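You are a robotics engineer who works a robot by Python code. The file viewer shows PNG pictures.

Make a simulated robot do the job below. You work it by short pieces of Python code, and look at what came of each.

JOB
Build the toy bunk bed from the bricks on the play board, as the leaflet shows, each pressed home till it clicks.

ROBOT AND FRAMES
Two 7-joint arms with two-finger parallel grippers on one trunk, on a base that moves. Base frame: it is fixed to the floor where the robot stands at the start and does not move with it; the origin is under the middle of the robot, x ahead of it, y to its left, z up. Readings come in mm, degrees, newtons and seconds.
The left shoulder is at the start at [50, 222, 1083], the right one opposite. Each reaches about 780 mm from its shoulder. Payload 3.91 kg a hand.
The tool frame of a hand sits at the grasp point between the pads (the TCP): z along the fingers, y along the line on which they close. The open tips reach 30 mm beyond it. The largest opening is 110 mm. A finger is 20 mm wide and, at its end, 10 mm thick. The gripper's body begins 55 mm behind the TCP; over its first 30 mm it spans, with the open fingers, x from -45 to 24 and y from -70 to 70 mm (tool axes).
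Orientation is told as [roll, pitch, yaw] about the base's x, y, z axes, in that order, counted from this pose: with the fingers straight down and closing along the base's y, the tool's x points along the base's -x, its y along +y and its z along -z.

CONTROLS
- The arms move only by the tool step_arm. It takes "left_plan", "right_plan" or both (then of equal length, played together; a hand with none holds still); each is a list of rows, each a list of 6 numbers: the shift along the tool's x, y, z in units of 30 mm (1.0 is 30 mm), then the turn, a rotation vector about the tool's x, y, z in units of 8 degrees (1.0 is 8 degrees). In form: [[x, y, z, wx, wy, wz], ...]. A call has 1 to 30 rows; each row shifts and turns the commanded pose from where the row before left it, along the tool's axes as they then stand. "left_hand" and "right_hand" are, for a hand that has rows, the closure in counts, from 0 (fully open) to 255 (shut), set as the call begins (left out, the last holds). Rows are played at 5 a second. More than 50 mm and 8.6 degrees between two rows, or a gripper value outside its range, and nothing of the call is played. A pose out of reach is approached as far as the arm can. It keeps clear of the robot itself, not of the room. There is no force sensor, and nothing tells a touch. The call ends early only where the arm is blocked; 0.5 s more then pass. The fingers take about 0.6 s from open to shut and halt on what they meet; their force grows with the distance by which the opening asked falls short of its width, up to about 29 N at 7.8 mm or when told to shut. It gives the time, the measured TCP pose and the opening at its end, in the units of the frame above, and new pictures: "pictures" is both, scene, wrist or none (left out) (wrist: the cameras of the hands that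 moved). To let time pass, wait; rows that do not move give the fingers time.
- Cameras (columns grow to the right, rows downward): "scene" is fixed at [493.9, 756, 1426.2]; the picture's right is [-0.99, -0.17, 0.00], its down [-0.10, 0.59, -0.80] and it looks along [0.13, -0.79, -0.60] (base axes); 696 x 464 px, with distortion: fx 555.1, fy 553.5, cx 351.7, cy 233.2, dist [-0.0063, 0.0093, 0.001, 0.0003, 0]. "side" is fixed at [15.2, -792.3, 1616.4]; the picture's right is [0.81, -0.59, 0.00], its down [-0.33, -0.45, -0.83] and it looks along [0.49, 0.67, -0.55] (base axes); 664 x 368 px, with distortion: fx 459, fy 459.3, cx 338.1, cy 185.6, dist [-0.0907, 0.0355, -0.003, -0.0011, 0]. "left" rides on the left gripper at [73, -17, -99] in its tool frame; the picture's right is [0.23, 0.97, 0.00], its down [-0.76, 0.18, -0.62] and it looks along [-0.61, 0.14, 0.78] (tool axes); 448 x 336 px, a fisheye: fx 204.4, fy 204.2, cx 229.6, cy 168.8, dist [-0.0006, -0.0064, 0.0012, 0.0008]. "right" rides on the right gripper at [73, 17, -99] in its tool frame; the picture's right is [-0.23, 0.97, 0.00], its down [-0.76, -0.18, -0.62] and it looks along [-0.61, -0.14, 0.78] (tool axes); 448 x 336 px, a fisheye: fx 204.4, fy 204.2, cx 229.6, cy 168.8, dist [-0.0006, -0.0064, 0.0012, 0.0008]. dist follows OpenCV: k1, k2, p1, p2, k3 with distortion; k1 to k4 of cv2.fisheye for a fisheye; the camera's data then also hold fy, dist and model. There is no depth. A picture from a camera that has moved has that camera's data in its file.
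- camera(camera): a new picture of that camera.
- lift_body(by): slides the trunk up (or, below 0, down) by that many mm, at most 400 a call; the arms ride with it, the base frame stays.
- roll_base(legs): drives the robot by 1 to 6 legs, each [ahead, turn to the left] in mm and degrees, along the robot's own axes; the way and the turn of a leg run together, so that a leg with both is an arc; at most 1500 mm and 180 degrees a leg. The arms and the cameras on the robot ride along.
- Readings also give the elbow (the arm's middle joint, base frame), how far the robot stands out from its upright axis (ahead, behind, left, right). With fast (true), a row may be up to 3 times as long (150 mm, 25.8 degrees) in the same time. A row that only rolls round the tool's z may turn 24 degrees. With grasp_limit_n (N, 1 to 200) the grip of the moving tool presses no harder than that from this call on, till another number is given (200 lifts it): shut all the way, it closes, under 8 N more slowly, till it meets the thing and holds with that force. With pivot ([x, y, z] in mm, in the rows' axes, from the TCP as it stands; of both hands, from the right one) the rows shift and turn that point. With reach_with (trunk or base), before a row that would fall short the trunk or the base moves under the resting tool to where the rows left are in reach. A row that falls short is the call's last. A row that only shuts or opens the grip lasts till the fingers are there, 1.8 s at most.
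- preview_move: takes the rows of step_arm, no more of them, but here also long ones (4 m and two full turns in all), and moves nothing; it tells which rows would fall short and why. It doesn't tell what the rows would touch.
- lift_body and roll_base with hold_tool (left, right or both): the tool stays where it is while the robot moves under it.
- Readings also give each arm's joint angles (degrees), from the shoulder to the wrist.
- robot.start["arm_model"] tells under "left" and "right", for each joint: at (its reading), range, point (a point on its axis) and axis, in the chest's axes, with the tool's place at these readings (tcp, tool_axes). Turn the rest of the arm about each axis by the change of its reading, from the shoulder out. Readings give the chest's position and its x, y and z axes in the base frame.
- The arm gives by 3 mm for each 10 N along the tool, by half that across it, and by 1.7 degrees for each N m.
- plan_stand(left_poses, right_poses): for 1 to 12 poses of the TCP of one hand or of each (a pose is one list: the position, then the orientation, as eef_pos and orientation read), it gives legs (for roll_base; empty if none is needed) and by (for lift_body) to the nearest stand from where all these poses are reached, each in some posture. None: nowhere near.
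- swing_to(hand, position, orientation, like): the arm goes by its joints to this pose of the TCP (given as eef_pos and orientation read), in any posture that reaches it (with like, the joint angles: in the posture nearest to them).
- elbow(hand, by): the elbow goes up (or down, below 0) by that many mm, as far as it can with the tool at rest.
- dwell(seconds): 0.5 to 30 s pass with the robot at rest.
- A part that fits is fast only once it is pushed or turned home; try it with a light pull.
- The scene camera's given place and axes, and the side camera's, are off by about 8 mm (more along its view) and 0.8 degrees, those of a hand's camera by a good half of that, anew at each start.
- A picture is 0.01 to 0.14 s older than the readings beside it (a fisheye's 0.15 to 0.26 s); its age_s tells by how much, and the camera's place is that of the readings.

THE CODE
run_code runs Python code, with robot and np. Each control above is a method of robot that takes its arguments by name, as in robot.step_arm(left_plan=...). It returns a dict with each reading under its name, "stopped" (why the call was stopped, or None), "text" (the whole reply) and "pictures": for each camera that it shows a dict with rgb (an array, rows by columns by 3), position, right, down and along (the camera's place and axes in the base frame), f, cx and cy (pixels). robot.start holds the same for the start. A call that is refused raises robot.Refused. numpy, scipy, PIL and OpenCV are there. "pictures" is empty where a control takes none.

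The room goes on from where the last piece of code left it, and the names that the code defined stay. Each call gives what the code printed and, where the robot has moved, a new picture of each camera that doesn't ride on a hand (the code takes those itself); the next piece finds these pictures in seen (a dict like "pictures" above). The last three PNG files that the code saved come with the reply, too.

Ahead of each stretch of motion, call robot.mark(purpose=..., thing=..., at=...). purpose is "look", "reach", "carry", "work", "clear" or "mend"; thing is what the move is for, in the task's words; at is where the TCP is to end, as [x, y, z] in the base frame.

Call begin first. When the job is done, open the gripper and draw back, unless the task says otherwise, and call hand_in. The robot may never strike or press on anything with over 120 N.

Request:
begin()

```text
The code runs in /workdir/runs/start0.
t: 0.0
left_eef_pos: [300.6, 163.9, 1094.3]
left_orientation: [-0.2, -0.1, 0.0]
left_width: 109.9
left_joint angles: [118.4, 47.5, -77.9, 120.3, -55.5, 107.0, -99.8]
left_elbow: [235.0, 428.8, 1187.3]
right_eef_pos: [385.4, -125.1, 1107.3]
right_orientation: [0.1, -0.1, -0.1]
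right_width: 110.0
right_joint angles: [117.8, 34.6, -83.7, 99.5, -62.7, 107.0, -109.6]
right_elbow: [276.2, -375.5, 1205.5]
trunk travel left (down, up): [-325.0, 157.0]
robot x, y, heading: [2.2, -1.7, 0.1]
stands out: [429.0, 293.0, 492.0, 437.0]
chest position: [0.7, 0.9, 1082.9]
chest axes: [[1.0, 0.0, 0.0], [0.0, 1.0, 0.0], [0.0, 0.0, 1.0]]
at 0 s; pictures: scene, side
```

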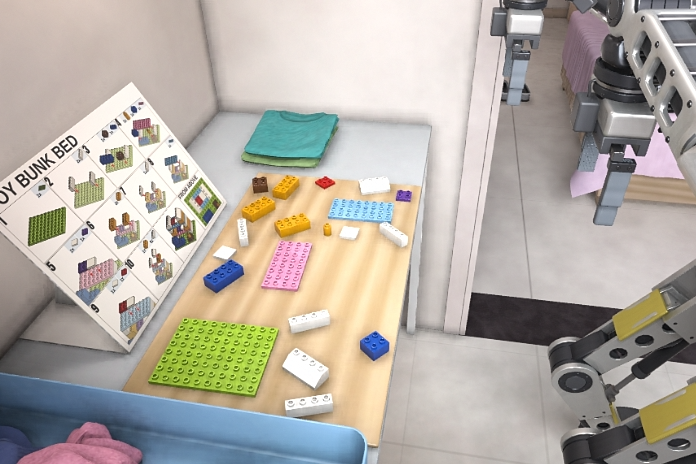

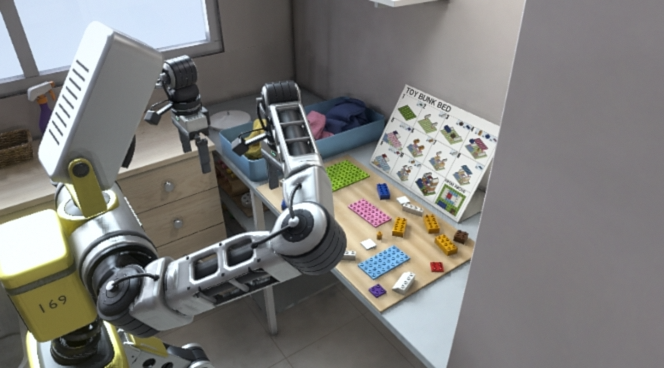

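```python
from PIL import Image
import cv2, json
print(robot.start.keys())
for k,v in robot.start.items():
    if k not in ('pictures',): print(k, v)
print({k:{kk:(vv if kk!='rgb' else vv.shape) for kk,vv in v.items()} for k,v in robot.start['pictures'].items()})
def save(p,name,s=3,crop=None):
    a=p['rgb'] if isinstance(p,dict) else p
    if crop: a=a[crop[1]:crop[3],crop[0]:crop[2]]
    a=cv2.resize(a,None,fx=s,fy=s,interpolation=cv2.INTER_CUBIC)
    Image.fromarray(a).save(name)
L=robot.camera(camera='left'); R=robot.camera(camera='right')
print(L['text'])
save(L['pictures']['left'],'l.png',2); save(R['pictures']['right'],'r.png',2)
save(robot.start['pictures']['scene'],'s.png',5,(0,70,240,360))
```

```text
dict_keys(['stopped', 'text', 't', 'left_eef_pos', 'left_orientation', 'left_width', 'left_joint angles', 'left_elbow', 'right_eef_pos', 'right_orientation', 'right_width', 'right_joint angles', 'right_elbow', 'trunk travel left (down, up)', 'robot x, y, heading', 'stands out', 'chest position', 'chest axes', 'pictures', 'arm_model'])
stopped None
text t: 0.0
left_eef_pos: [300.6, 163.9, 1094.3]
left_orientation: [-0.2, -0.1, 0.0]
left_width: 109.9
left_joint angles: [118.4, 47.5, -77.9, 120.3, -55.5, 107.0, -99.8]
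left_elbow: [235.0, 428.8, 1187.3]
right_eef_pos: [385.4, -125.1, 1107.3]
right_orientation: [0.1, -0.1, -0.1]
right_width: 110.0
right_joint angles: [117.8, 34.6, -83.7, 99.5, -62.7, 107.0, -109.6]
right_elbow: [276.2, -375.5, 1205.5]
trunk travel left (down, up): [-325.0, 157.0]
robot x, y, heading: [2.2, -1.7, 0.1]
stands out: [429.0, 293.0, 492.0, 437.0]
chest position: [0.7, 0.9, 1082.9]
chest axes: [[1.0, 0.0, 0.0], [0.0, 1.0, 0.0], [0.0, 0.0, 1.0]]
t 0.0
left_eef_pos [300.6, 163.9, 1094.3]
left_orientation [-0.2, -0.1, 0.0]
left_width 109.9
left_joint angles [118.4, 47.5, -77.9, 120.3, -55.5, 107.0, -99.8]
left_elbow [235.0, 428.8, 1187.3]
right_eef_pos [385.4, -125.1, 1107.3]
right_orientation [0.1, -0.1, -0.1]
right_width 110.0
right_joint angles [117.8, 34.6, -83.7, 99.5, -62.7, 107.0, -109.6]
right_elbow [276.2, -375.5, 1205.5]
trunk travel left (down, up) [-325.0, 157.0]
robot x, y, heading [2.2, -1.7, 0.1]
stands out [429.0, 293.0, 492.0, 437.0]
chest position [0.7, 0.9, 1082.9]
chest axes [[1.0, 0.0, 0.0], [0.0, 1.0, 0.0], [0.0, 0.0, 1.0]]
arm_model {'left': {'at': [118.38, 47.53, -77.95, 120.25, -55.48, 106.95, -99.8], 'range': [[-66.0, 170.0], [-23.0, 147.0], [-147.0, 147.0], [2.0, 144.0], [-164.0, 164.0], [-115.0, 115.0], [-172.0, 172.0]], 'point': [[50.0, 157.8, 0.0], [50.0, 222.2, 0.0], [103.0, 288.1, 28.7], [237.5, 428.6, 106.0], [268.2, 347.8, 143.9], [300.2, 163.4, 201.3], [300.2, 163.3, 146.3]], 'axis': [[0.0, -1.0, 0.0], [-0.4753, 0.0, 0.8798], [-0.594, -0.7377, -0.3209], [0.6004, -0.141, -0.7872], [-0.1633, 0.942, -0.2933], [0.9853, 0.171, 0.0009], [-0.0012, 0.0016, 1.0]], 'slides': [False, False, False, False, False, False, False], 'tcp': [300.4, 163.1, 11.3], 'tool_axes': [[-1.0, -0.0008, -0.0012], [-0.0008, 1.0, -0.0016], [0.0012, -0.0016, -1.0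]]}, 'right': {'at': [117.82, 34.61, -83.66, 99.46, -62.74, 106.96, -109.55], 'range': [[-66.0, 170.0], [-23.0, 147.0], [-147.0, 147.0], [2.0, 144.0], [-164.0, 164.0], [-115.0, 115.0], [-172.0, 172.0]], 'point': [[50.0, -157.8, 0.0], [50.0, -222.2, 0.0], [115.0, -272.9, 34.3], [275.6, -374.9, 121.5], [321.1, -300.5, 157.3], [384.2, -124.2, 214.7], [384.2, -124.1, 159.7]], 'axis': [[0.0, -1.0, 0.0], [0.4667, 0.0, -0.8844], [0.7279, -0.568, 0.3841], [-0.5193, -0.0909, 0.8497], [0.322, 0.9002, 0.2931], [-0.9415, 0.337, -0.0004], [0.0009, 0.0013, -1.0]], 'slides': [False, False, False, False, False, False, False], 'tcp': [384.3, -123.9, 24.7], 'tool_axes': [[-1.0, 0.0024, -0.0009], [0.0024, 1.0, 0.0013], [0.0009, 0.0013, -1.0]]}}
{'scene': {'position': array([ 493.9,  756. , 1426.2]), 'right': array([-0.9858, -0.168 ,  0.    ]), 'down': array([-0.1009,  0.5922, -0.7995]), 'along': array([ 0.1343, -0.7881, -0.6007]), 'f': 555.1, 'cx': 351.7, 'cy': 233.2, 'fy': 553.5, 'dist': array([-0.0063,  0.0093,  0.001 ,  0.0003,  0.    ]), 'model': 'radial', 'age_s': 0.032, 'rgb': (464, 696, 3)}, 'right': {'position': array([ 311.1, -107.2, 1207.3]), 'right': array([0.2284, 0.9736, 0.0021]), 'down': array([ 0.7604, -0.1797,  0.6241]), 'along': array([ 0.608 , -0.141 , -0.7814]), 'f': 204.4, 'cx': 229.6, 'cy': 168.8, 'fy': 204.2, 'dist': array([-0.0006, -0.0064,  0.0012,  0.0008]), 'model': 'fisheye', 'age_s': 0.258, 'rgb': (336, 448, 3)}, 'left': {'position': array([ 227.4,  145.5, 1192.5]), 'right': array([-2.290e-01,  9.735e-01,  2.000e-04]), 'down': array([0.7617, 0.1791, 0.6227]), 'along': array([ 0.6061,  0.1427, -0.7825]), 'f': 204.4, 'cx': 229.6, 'cy': 168.8, 'fy': 204.2, 'dist': array([-0.0006, -0.0064,  0.0012,  0.0008]), 'model': 'fisheye', 'age_s': 0.177, 'rgb': (336, 448, 3)},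 'side': {'position': array([  15.2, -792.3, 1616.4]), 'right': array([ 0.807 , -0.5905,  0.    ]), 'down': array([-0.3257, -0.4452, -0.8341]), 'along': array([ 0.4925,  0.6731, -0.5517]), 'f': 459.0, 'cx': 338.1, 'cy': 185.6, 'fy': 459.3, 'dist': array([-0.0907,  0.0355, -0.003 , -0.0011,  0.    ]), 'model': 'radial', 'age_s': 0.042, 'rgb': (368, 664, 3)}}
taken
at 0 s; pictures: l.png, r.png, s.png
```

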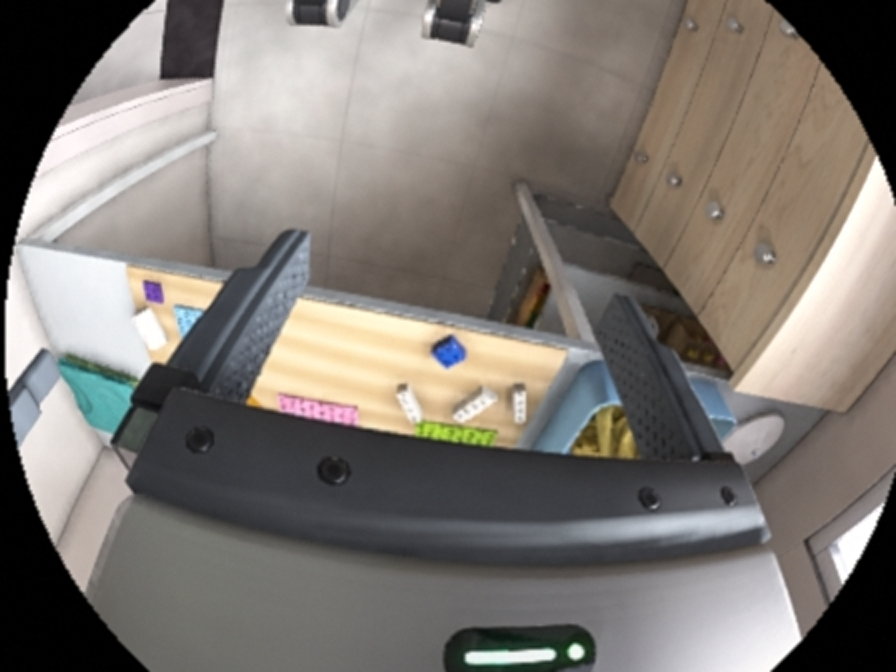

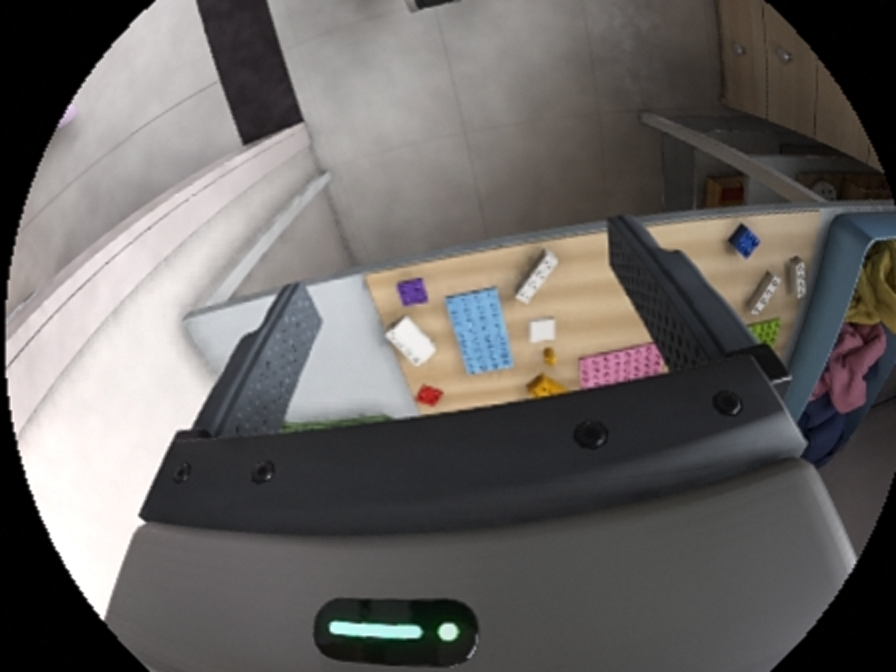

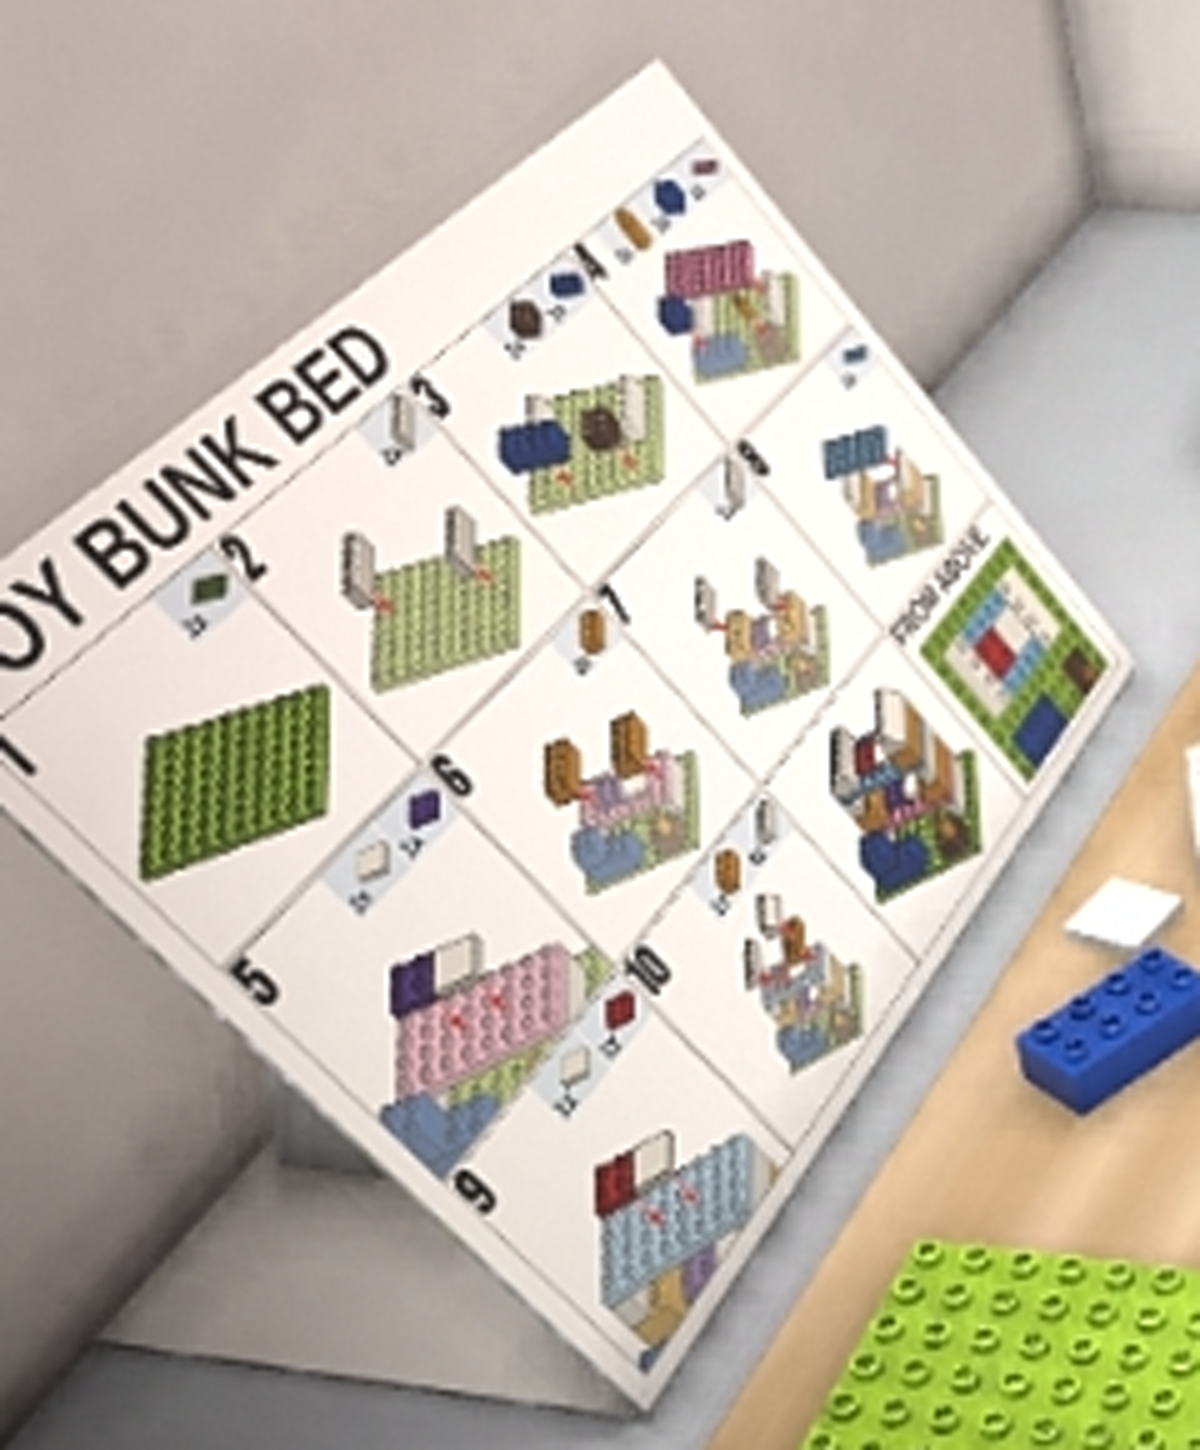

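```python
def grab(cam,n=1):
    ps=[robot.camera(camera=cam)['pictures'][cam] for i in range(n)]
    p=dict(ps[0]); p['rgb']=np.mean([q['rgb'].astype(np.float32) for q in ps],0).round().astype(np.uint8)
    p['diff']=float(np.abs(ps[0]['rgb'].astype(float)-ps[-1]['rgb']).mean())
    return p
S0=grab('scene',6); D0=grab('side',6)
print(S0['diff'],D0['diff'])
save(S0,'s.png',4,(130,160,430,450))
save(D0,'d.png',6,(310,70,510,320))
```

```text
0.8138449184172282 0.797529793085385
at 0 s; pictures: s.png, d.png
```

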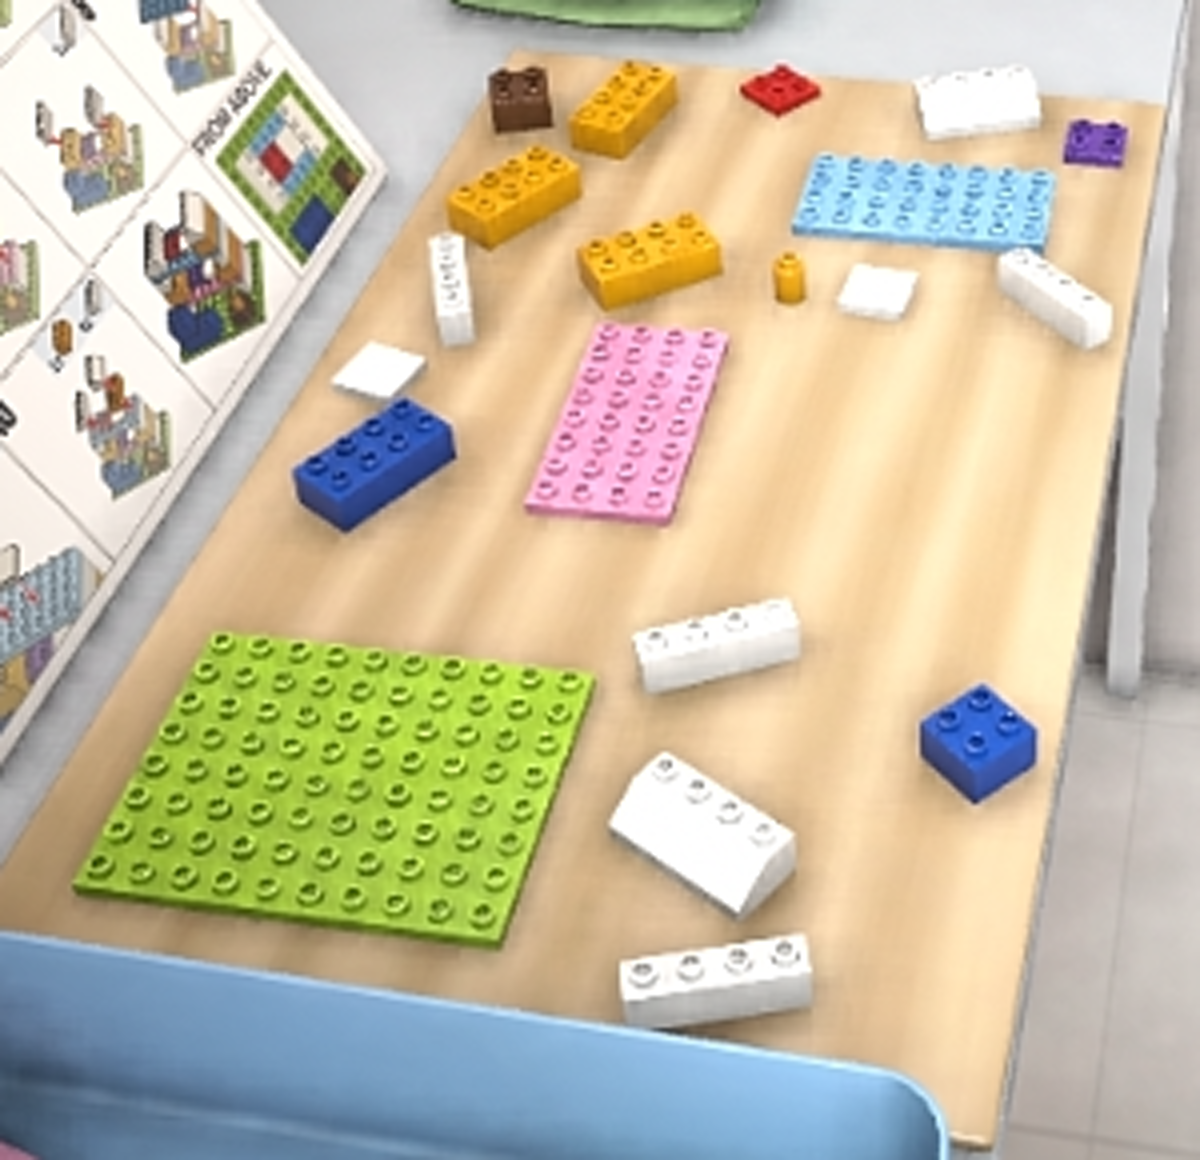

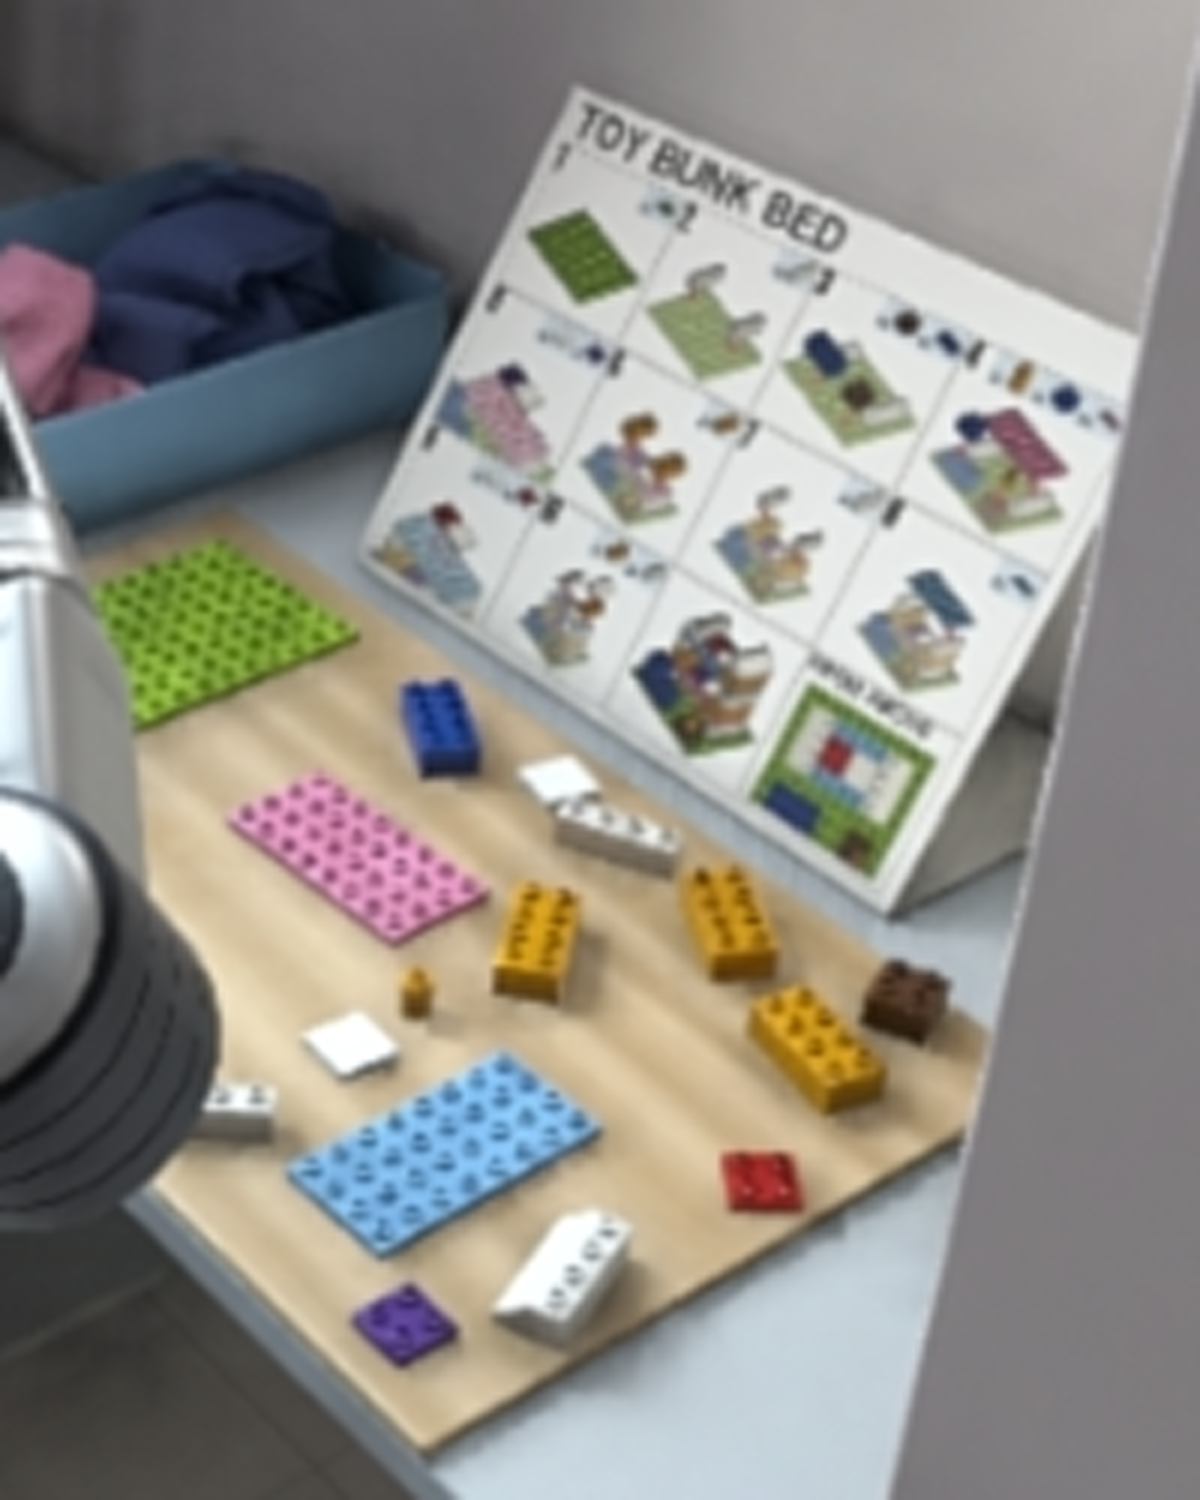

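```python
from scipy.spatial.transform import Rotation as Rot
from scipy.optimize import least_squares
def camR(p): return np.array([p['right'],p['down'],p['along']],float)
def proj(p,X):
    X=np.asarray(X,float); sh=X.shape[:-1]; X=X.reshape(-1,3)
    c=(X-p['position'])@camR(p).T
    d=p['dist']
    if p['model']=='fisheye':
        r=np.hypot(c[:,0],c[:,1]); th=np.arctan2(r,c[:,2]); t2=th*th
        td=th*(1+d[0]*t2+d[1]*t2**2+d[2]*t2**3+d[3]*t2**4)
        x=c[:,0]/np.maximum(r,1e-9)*td; y=c[:,1]/np.maximum(r,1e-9)*td
    else:
        a=c[:,0]/c[:,2]; b=c[:,1]/c[:,2]; r2=a*a+b*b
        k=1+d[0]*r2+d[1]*r2**2+d[4]*r2**3
        x=a*k+2*d[2]*a*b+d[3]*(r2+2*a*a); y=b*k+d[2]*(r2+2*b*b)+2*d[3]*a*b
    return np.stack([p['f']*x+p['cx'],p['fy']*y+p['cy']],-1).reshape(sh+(2,))
def ray(p,uv):
    uv=np.asarray(uv,float); sh=uv.shape[:-1]; uv=uv.reshape(-1,2)
    K=np.array([[p['f'],0,p['cx']],[0,p['fy'],p['cy']],[0,0,1]])
    d=p['dist']
    if p['model']=='fisheye':
        x=(uv[:,0]-p['cx'])/p['f']; y=(uv[:,1]-p['cy'])/p['fy']; td=np.hypot(x,y); th=td.copy()
        for i in range(12):
            t2=th*th; th=td/(1+d[0]*t2+d[1]*t2**2+d[2]*t2**3+d[3]*t2**4)
        s=np.sin(th)/np.maximum(td,1e-9); c=np.stack([x*s,y*s,np.cos(th)],-1)
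    else:
        n=cv2.undistortPoints(uv.reshape(-1,1,2),K,np.array(d,float)).reshape(-1,2)
        c=np.c_[n,np.ones(len(n))]; c/=np.linalg.norm(c,axis=1)[:,None]
    return (c@camR(p)).reshape(sh+(3,))
def onz(p,uv,z):
    r=ray(p,uv); t=(z-p['position'][2])/r[...,2]
    return p['position']+r*t[...,None]
def tri(obs):
    A=np.zeros((3,3)); b=np.zeros(3)
    for p,uv in obs:
        r=ray(p,uv); M=np.eye(3)-np.outer(r,r); A+=M; b+=M@p['position']
    X=np.linalg.solve(A,b)
    return X,[np.round(proj(p,X)-uv,1) for p,uv in obs]
sc=lambda x,y:(130+(x+.5)/4-.5,160+(y+.5)/4-.5)
sd=lambda x,y:(310+(x+.5)/6-.5,70+(y+.5)/6-.5)
pairs={'leafBL':((128.6,351.6),sd(360,560)),'leafBR':((227,201.6),sd(888,915)),
'green_far_right':(sc(212,633),sd(358,633)),'green_far_left':(sc(75,886),sd(222,537)),
'pink1':(sc(527,507),sd(318,768)),'pink2':(sc(670,516),sd(228,820)),'pink3':(sc(728,334),sd(395,938)),'pink4':(sc(597,324),sd(490,892)),
'lb1':(sc(793,230),sd(505,1050)),'lb2':(sc(1047,246),sd(288,1168)),'lb3':(sc(1056,173),sd(383,1252)),'lb4':(sc(815,155),sd(603,1127)),
'boardNR':(sc(1163,103),sd(425,1447))}
for k,(a,b) in pairs.items():
    X,e=tri([(S0,a),(D0,b)]); print(k,X.round(1),e)
```

```text
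leafBL [919.8 263.2 790.5] [array([-2.8, -2.3]), array([-1.1,  1.1])]
leafBR [ 914.6 -149.2  789.4] [array([-1.7, -1.7]), array([-1.2,  1.3])]
green_far_right [861.6 192.8 799.1] [array([-1.7, -1.4]), array([-0.8,  0.8])]
green_far_left [859.1 317.2 801.9] [array([-2.9, -2.3]), array([-1.1,  1. ])]
pink1 [760.9 103.  800.1] [array([-1.6, -1.3]), array([-0.9,  0.7])]
pink2 [699.8  97.3 797.9] [array([-0.9, -0.6]), array([-0.5,  0.4])]
pink3 [704.4 -26.9 798.9] [array([-1.2, -0.9]), array([-0.8,  0.6])]
pink4 [766.2 -25.7 797.5] [array([-1. , -0.9]), array([-0.7,  0.6])]
lb1 [ 693.  -117.1  796.7] [array([-1.4, -1.1]), array([-1. ,  0.8])]
lb2 [ 566.8 -120.4  798.6] [array([-0.9, -0.6]), array([-0.7,  0.5])]
lb3 [ 568.4 -183.5  798.8] [array([-0.4, -0.3]), array([-0.3,  0.3])]
lb4 [ 693.7 -181.8  798. ] [array([-0.8, -0.7]), array([-0.7,  0.6])]
boardNR [ 519.2 -269.6  792.3] [array([-0.1, -0. ]), array([-0.1,  0.1])]
at 0 s; pictures: none, as the robot has not moved
```

```python
# leaflet homography from scene: find TL by plane
BL=np.array([919.8,263.2,790.5]); BR=np.array([914.6,-149.2,789.4])
uvs={'BL':(128.6,351.6),'BR':(227,201.6),'TR':(131.2,81.6)}
def res(q):
    o=q[:3]; Rm=Rot.from_rotvec(q[3:6]).as_matrix(); w,h=q[6:8]
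    P=lambda a,b:o+Rm[:,0]*a*w+Rm[:,1]*b*h
    r=[proj(S0,P(0,0))-uvs['BL'],proj(S0,P(1,0))-uvs['BR'],proj(S0,P(1,1))-uvs['TR'],
       .3*(proj(D0,P(0,0))-sd(360,560)),.3*(proj(D0,P(1,0))-sd(888,915)),.3*(proj(D0,P(0,1))-sd(575,87))]
    return np.concatenate(r)
R0=np.array([[0,-1,0],[.5,0,.866],np.cross([0,-1,0],[.5,0,.866])]).T
q=least_squares(res,np.r_[BL,Rot.from_matrix(R0).as_rotvec(),412,300]).x
LO=q[:3]; LR=Rot.from_rotvec(q[3:6]).as_matrix(); LW,LH=q[6:8]
print(LO,LR,LW,LH,res(q).round(1))
def rect(p,a0,a1,b0,b1,s,interp=cv2.INTER_LANCZOS4):
    a=np.arange(a0,a1,1/s); b=np.arange(b1,b0,-1/s)
    A,B=np.meshgrid(a,b); X=LO+A[...,None]*LR[:,0]+B[...,None]*LR[:,1]
    uv=proj(p,X).astype(np.float32)
    return cv2.remap(p['rgb'],uv[...,0],uv[...,1],interp)
Image.fromarray(rect(S0,-5,LW+5,-5,LH+5,4)).save('a.png')
Image.fromarray(rect(D0,-5,LW+5,-5,LH+5,4)).save('b.png')
```

```text
[912.97332151 267.44368443 791.73195705] [[-0.00255999  0.52363491 -0.85193892]
 [-0.99986828 -0.01499458 -0.00621175]
 [-0.01602716  0.8518108   0.52360433]] 417.4193195931218 292.1581958477389 [-0.1 -0.2 -0.1 -0.  -0.1 -0.1 -1.   0.3 -0.6  0.9 -0.3  1. ]
at 0 s; pictures: a.png, b.png
```

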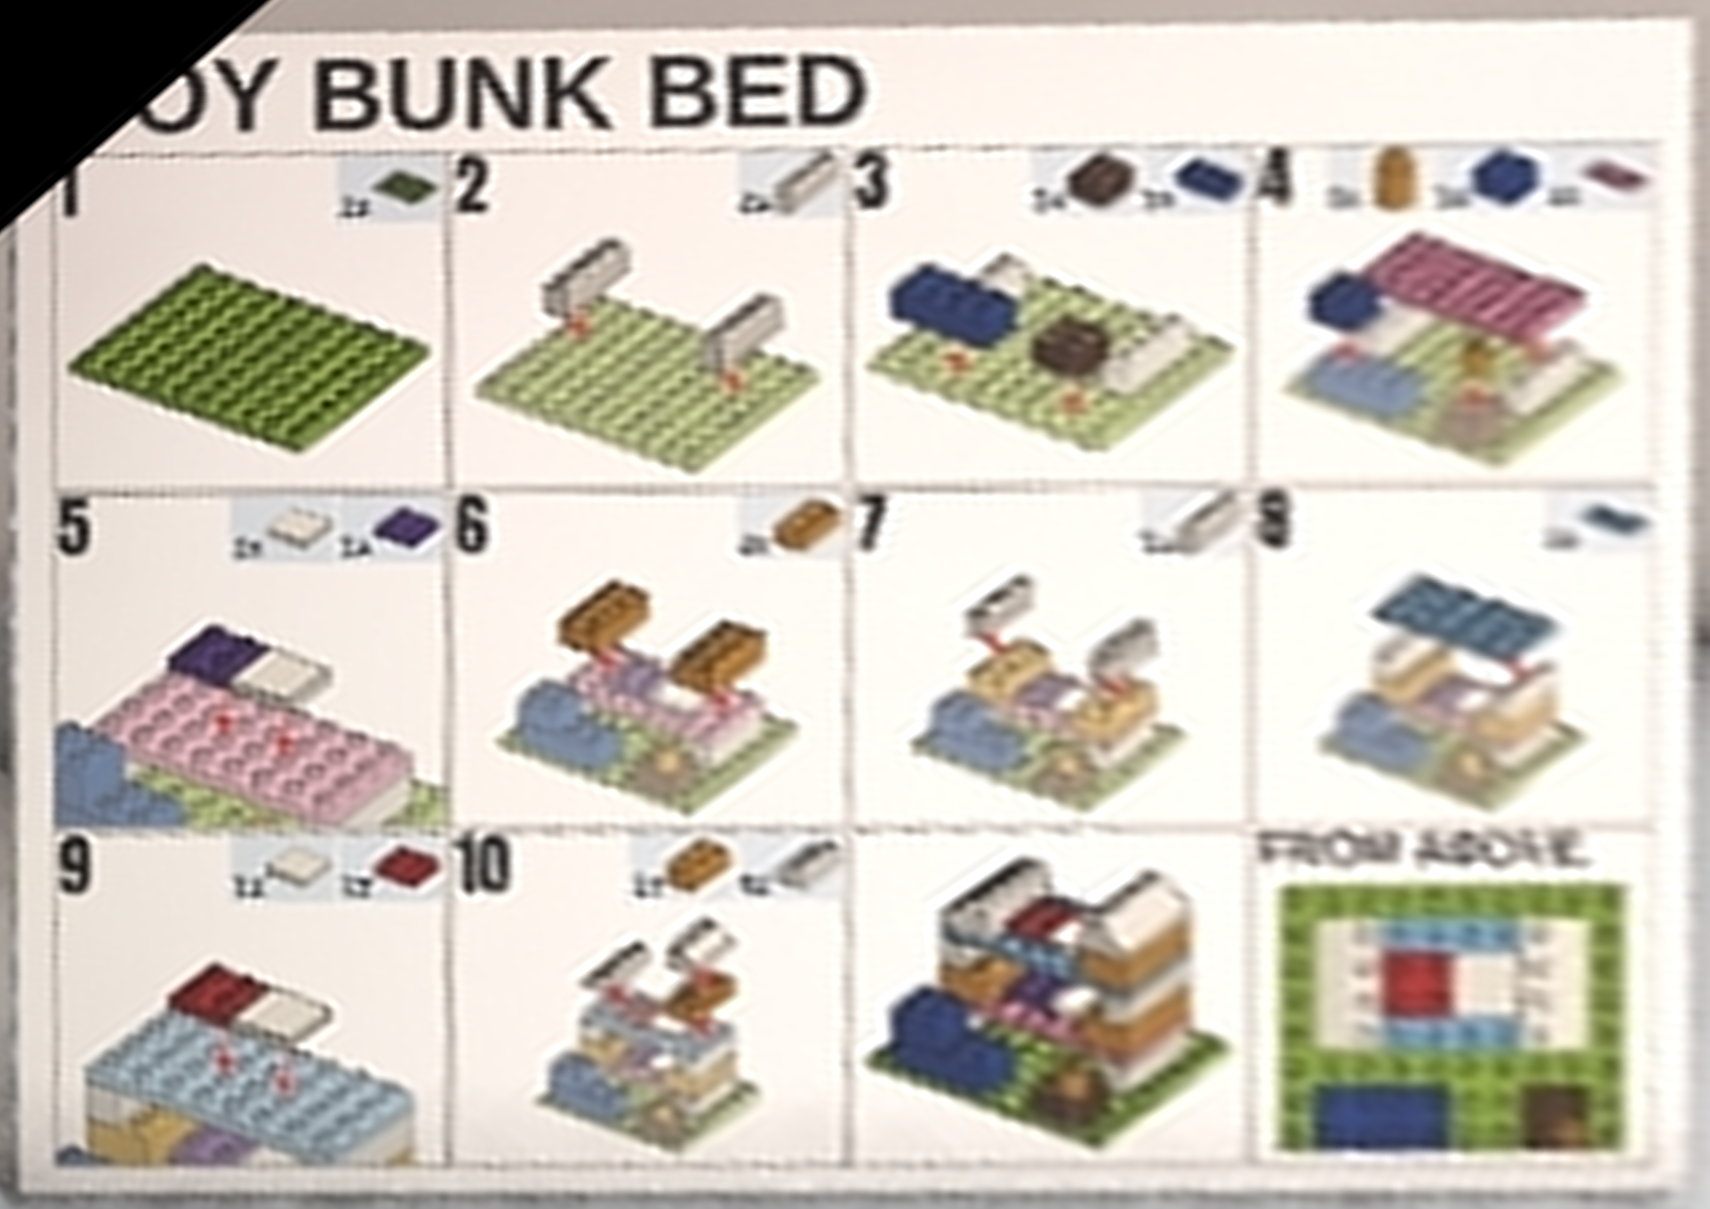

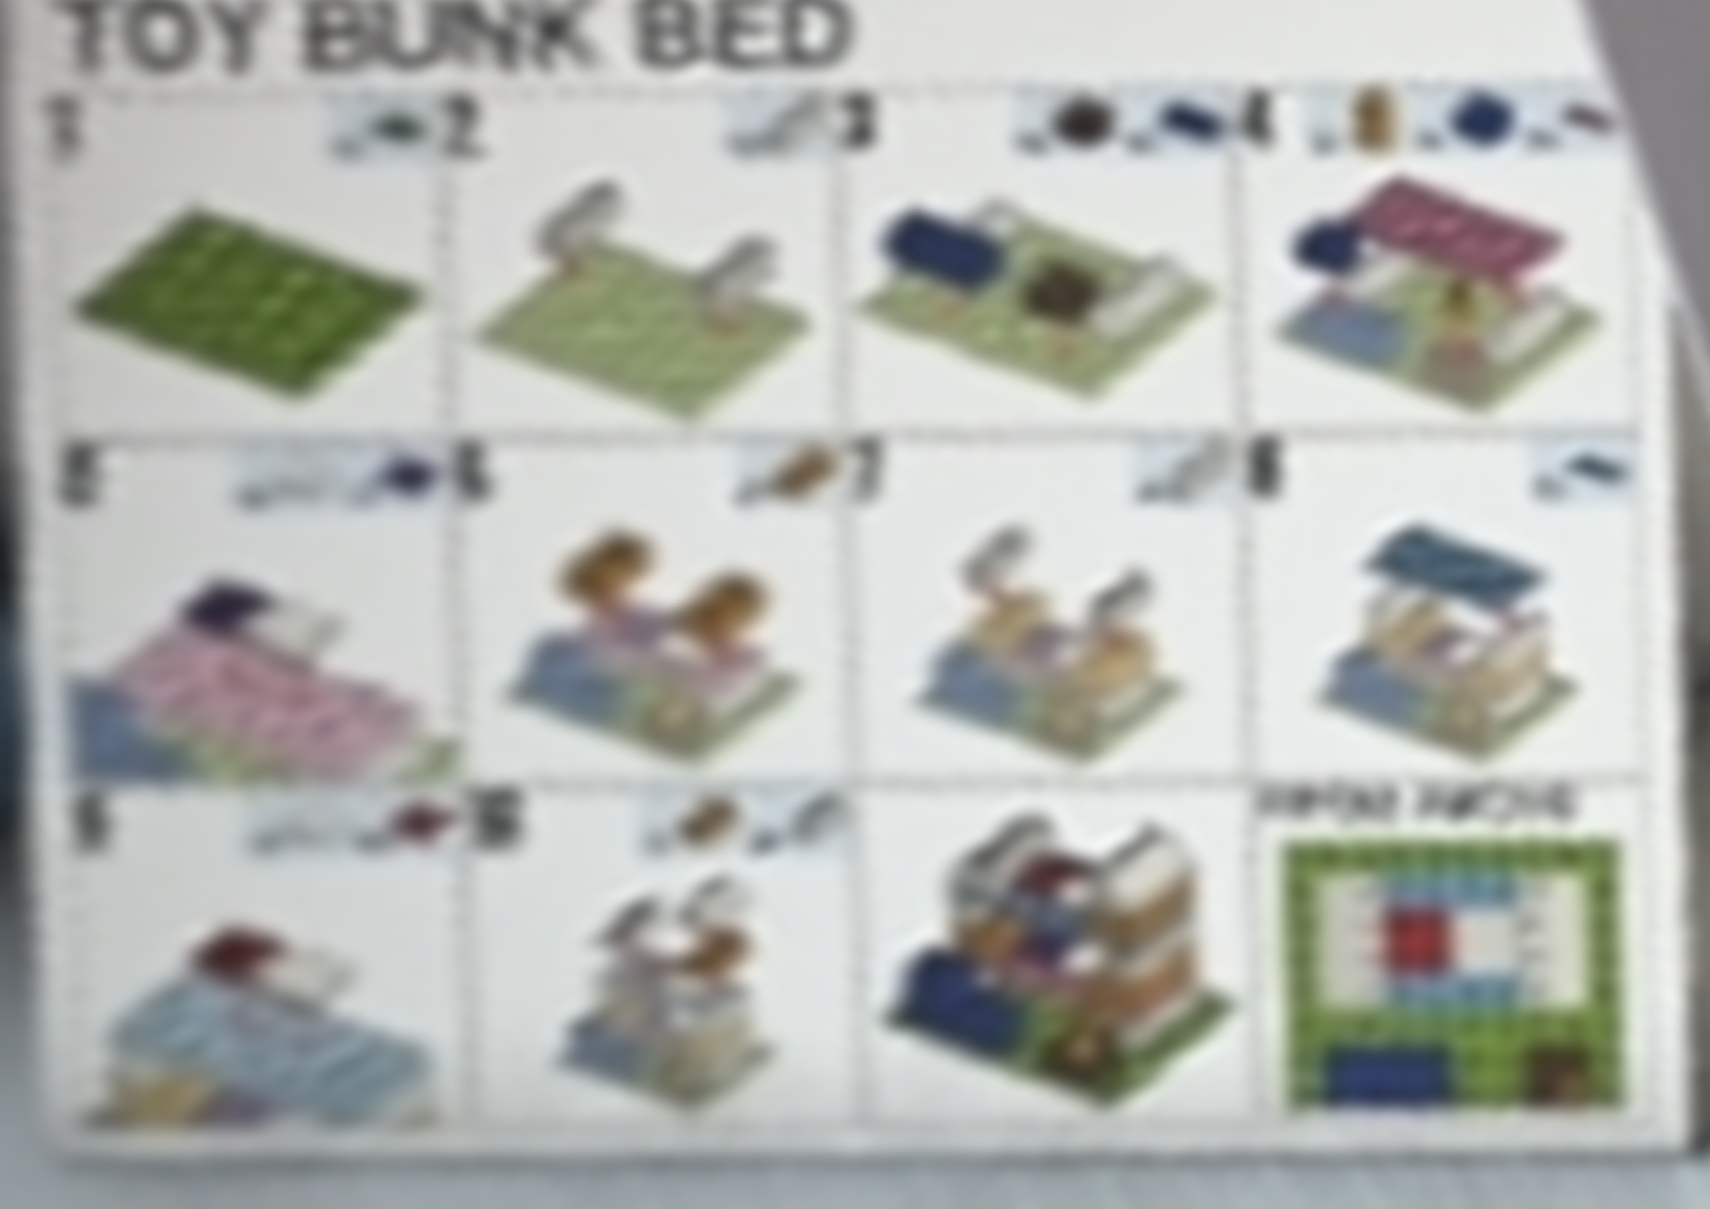

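```python
def pan(p,c,r,s=9):
    a0=8+c*99.5; b1=LH-32-r*84.5
    return rect(p,a0,a0+104,b1-88,b1,s)
im=np.vstack([np.hstack([pan(S0,2,2,8),pan(S0,3,2,8)]),np.hstack([pan(S0,3,0,8),pan(S0,1,2,8)])])
Image.fromarray(im).save('a.png')
save(S0,'s.png',2); save(D0,'d.png',2)
```

```text
at 0 s; pictures: a.png, s.png, d.png
```

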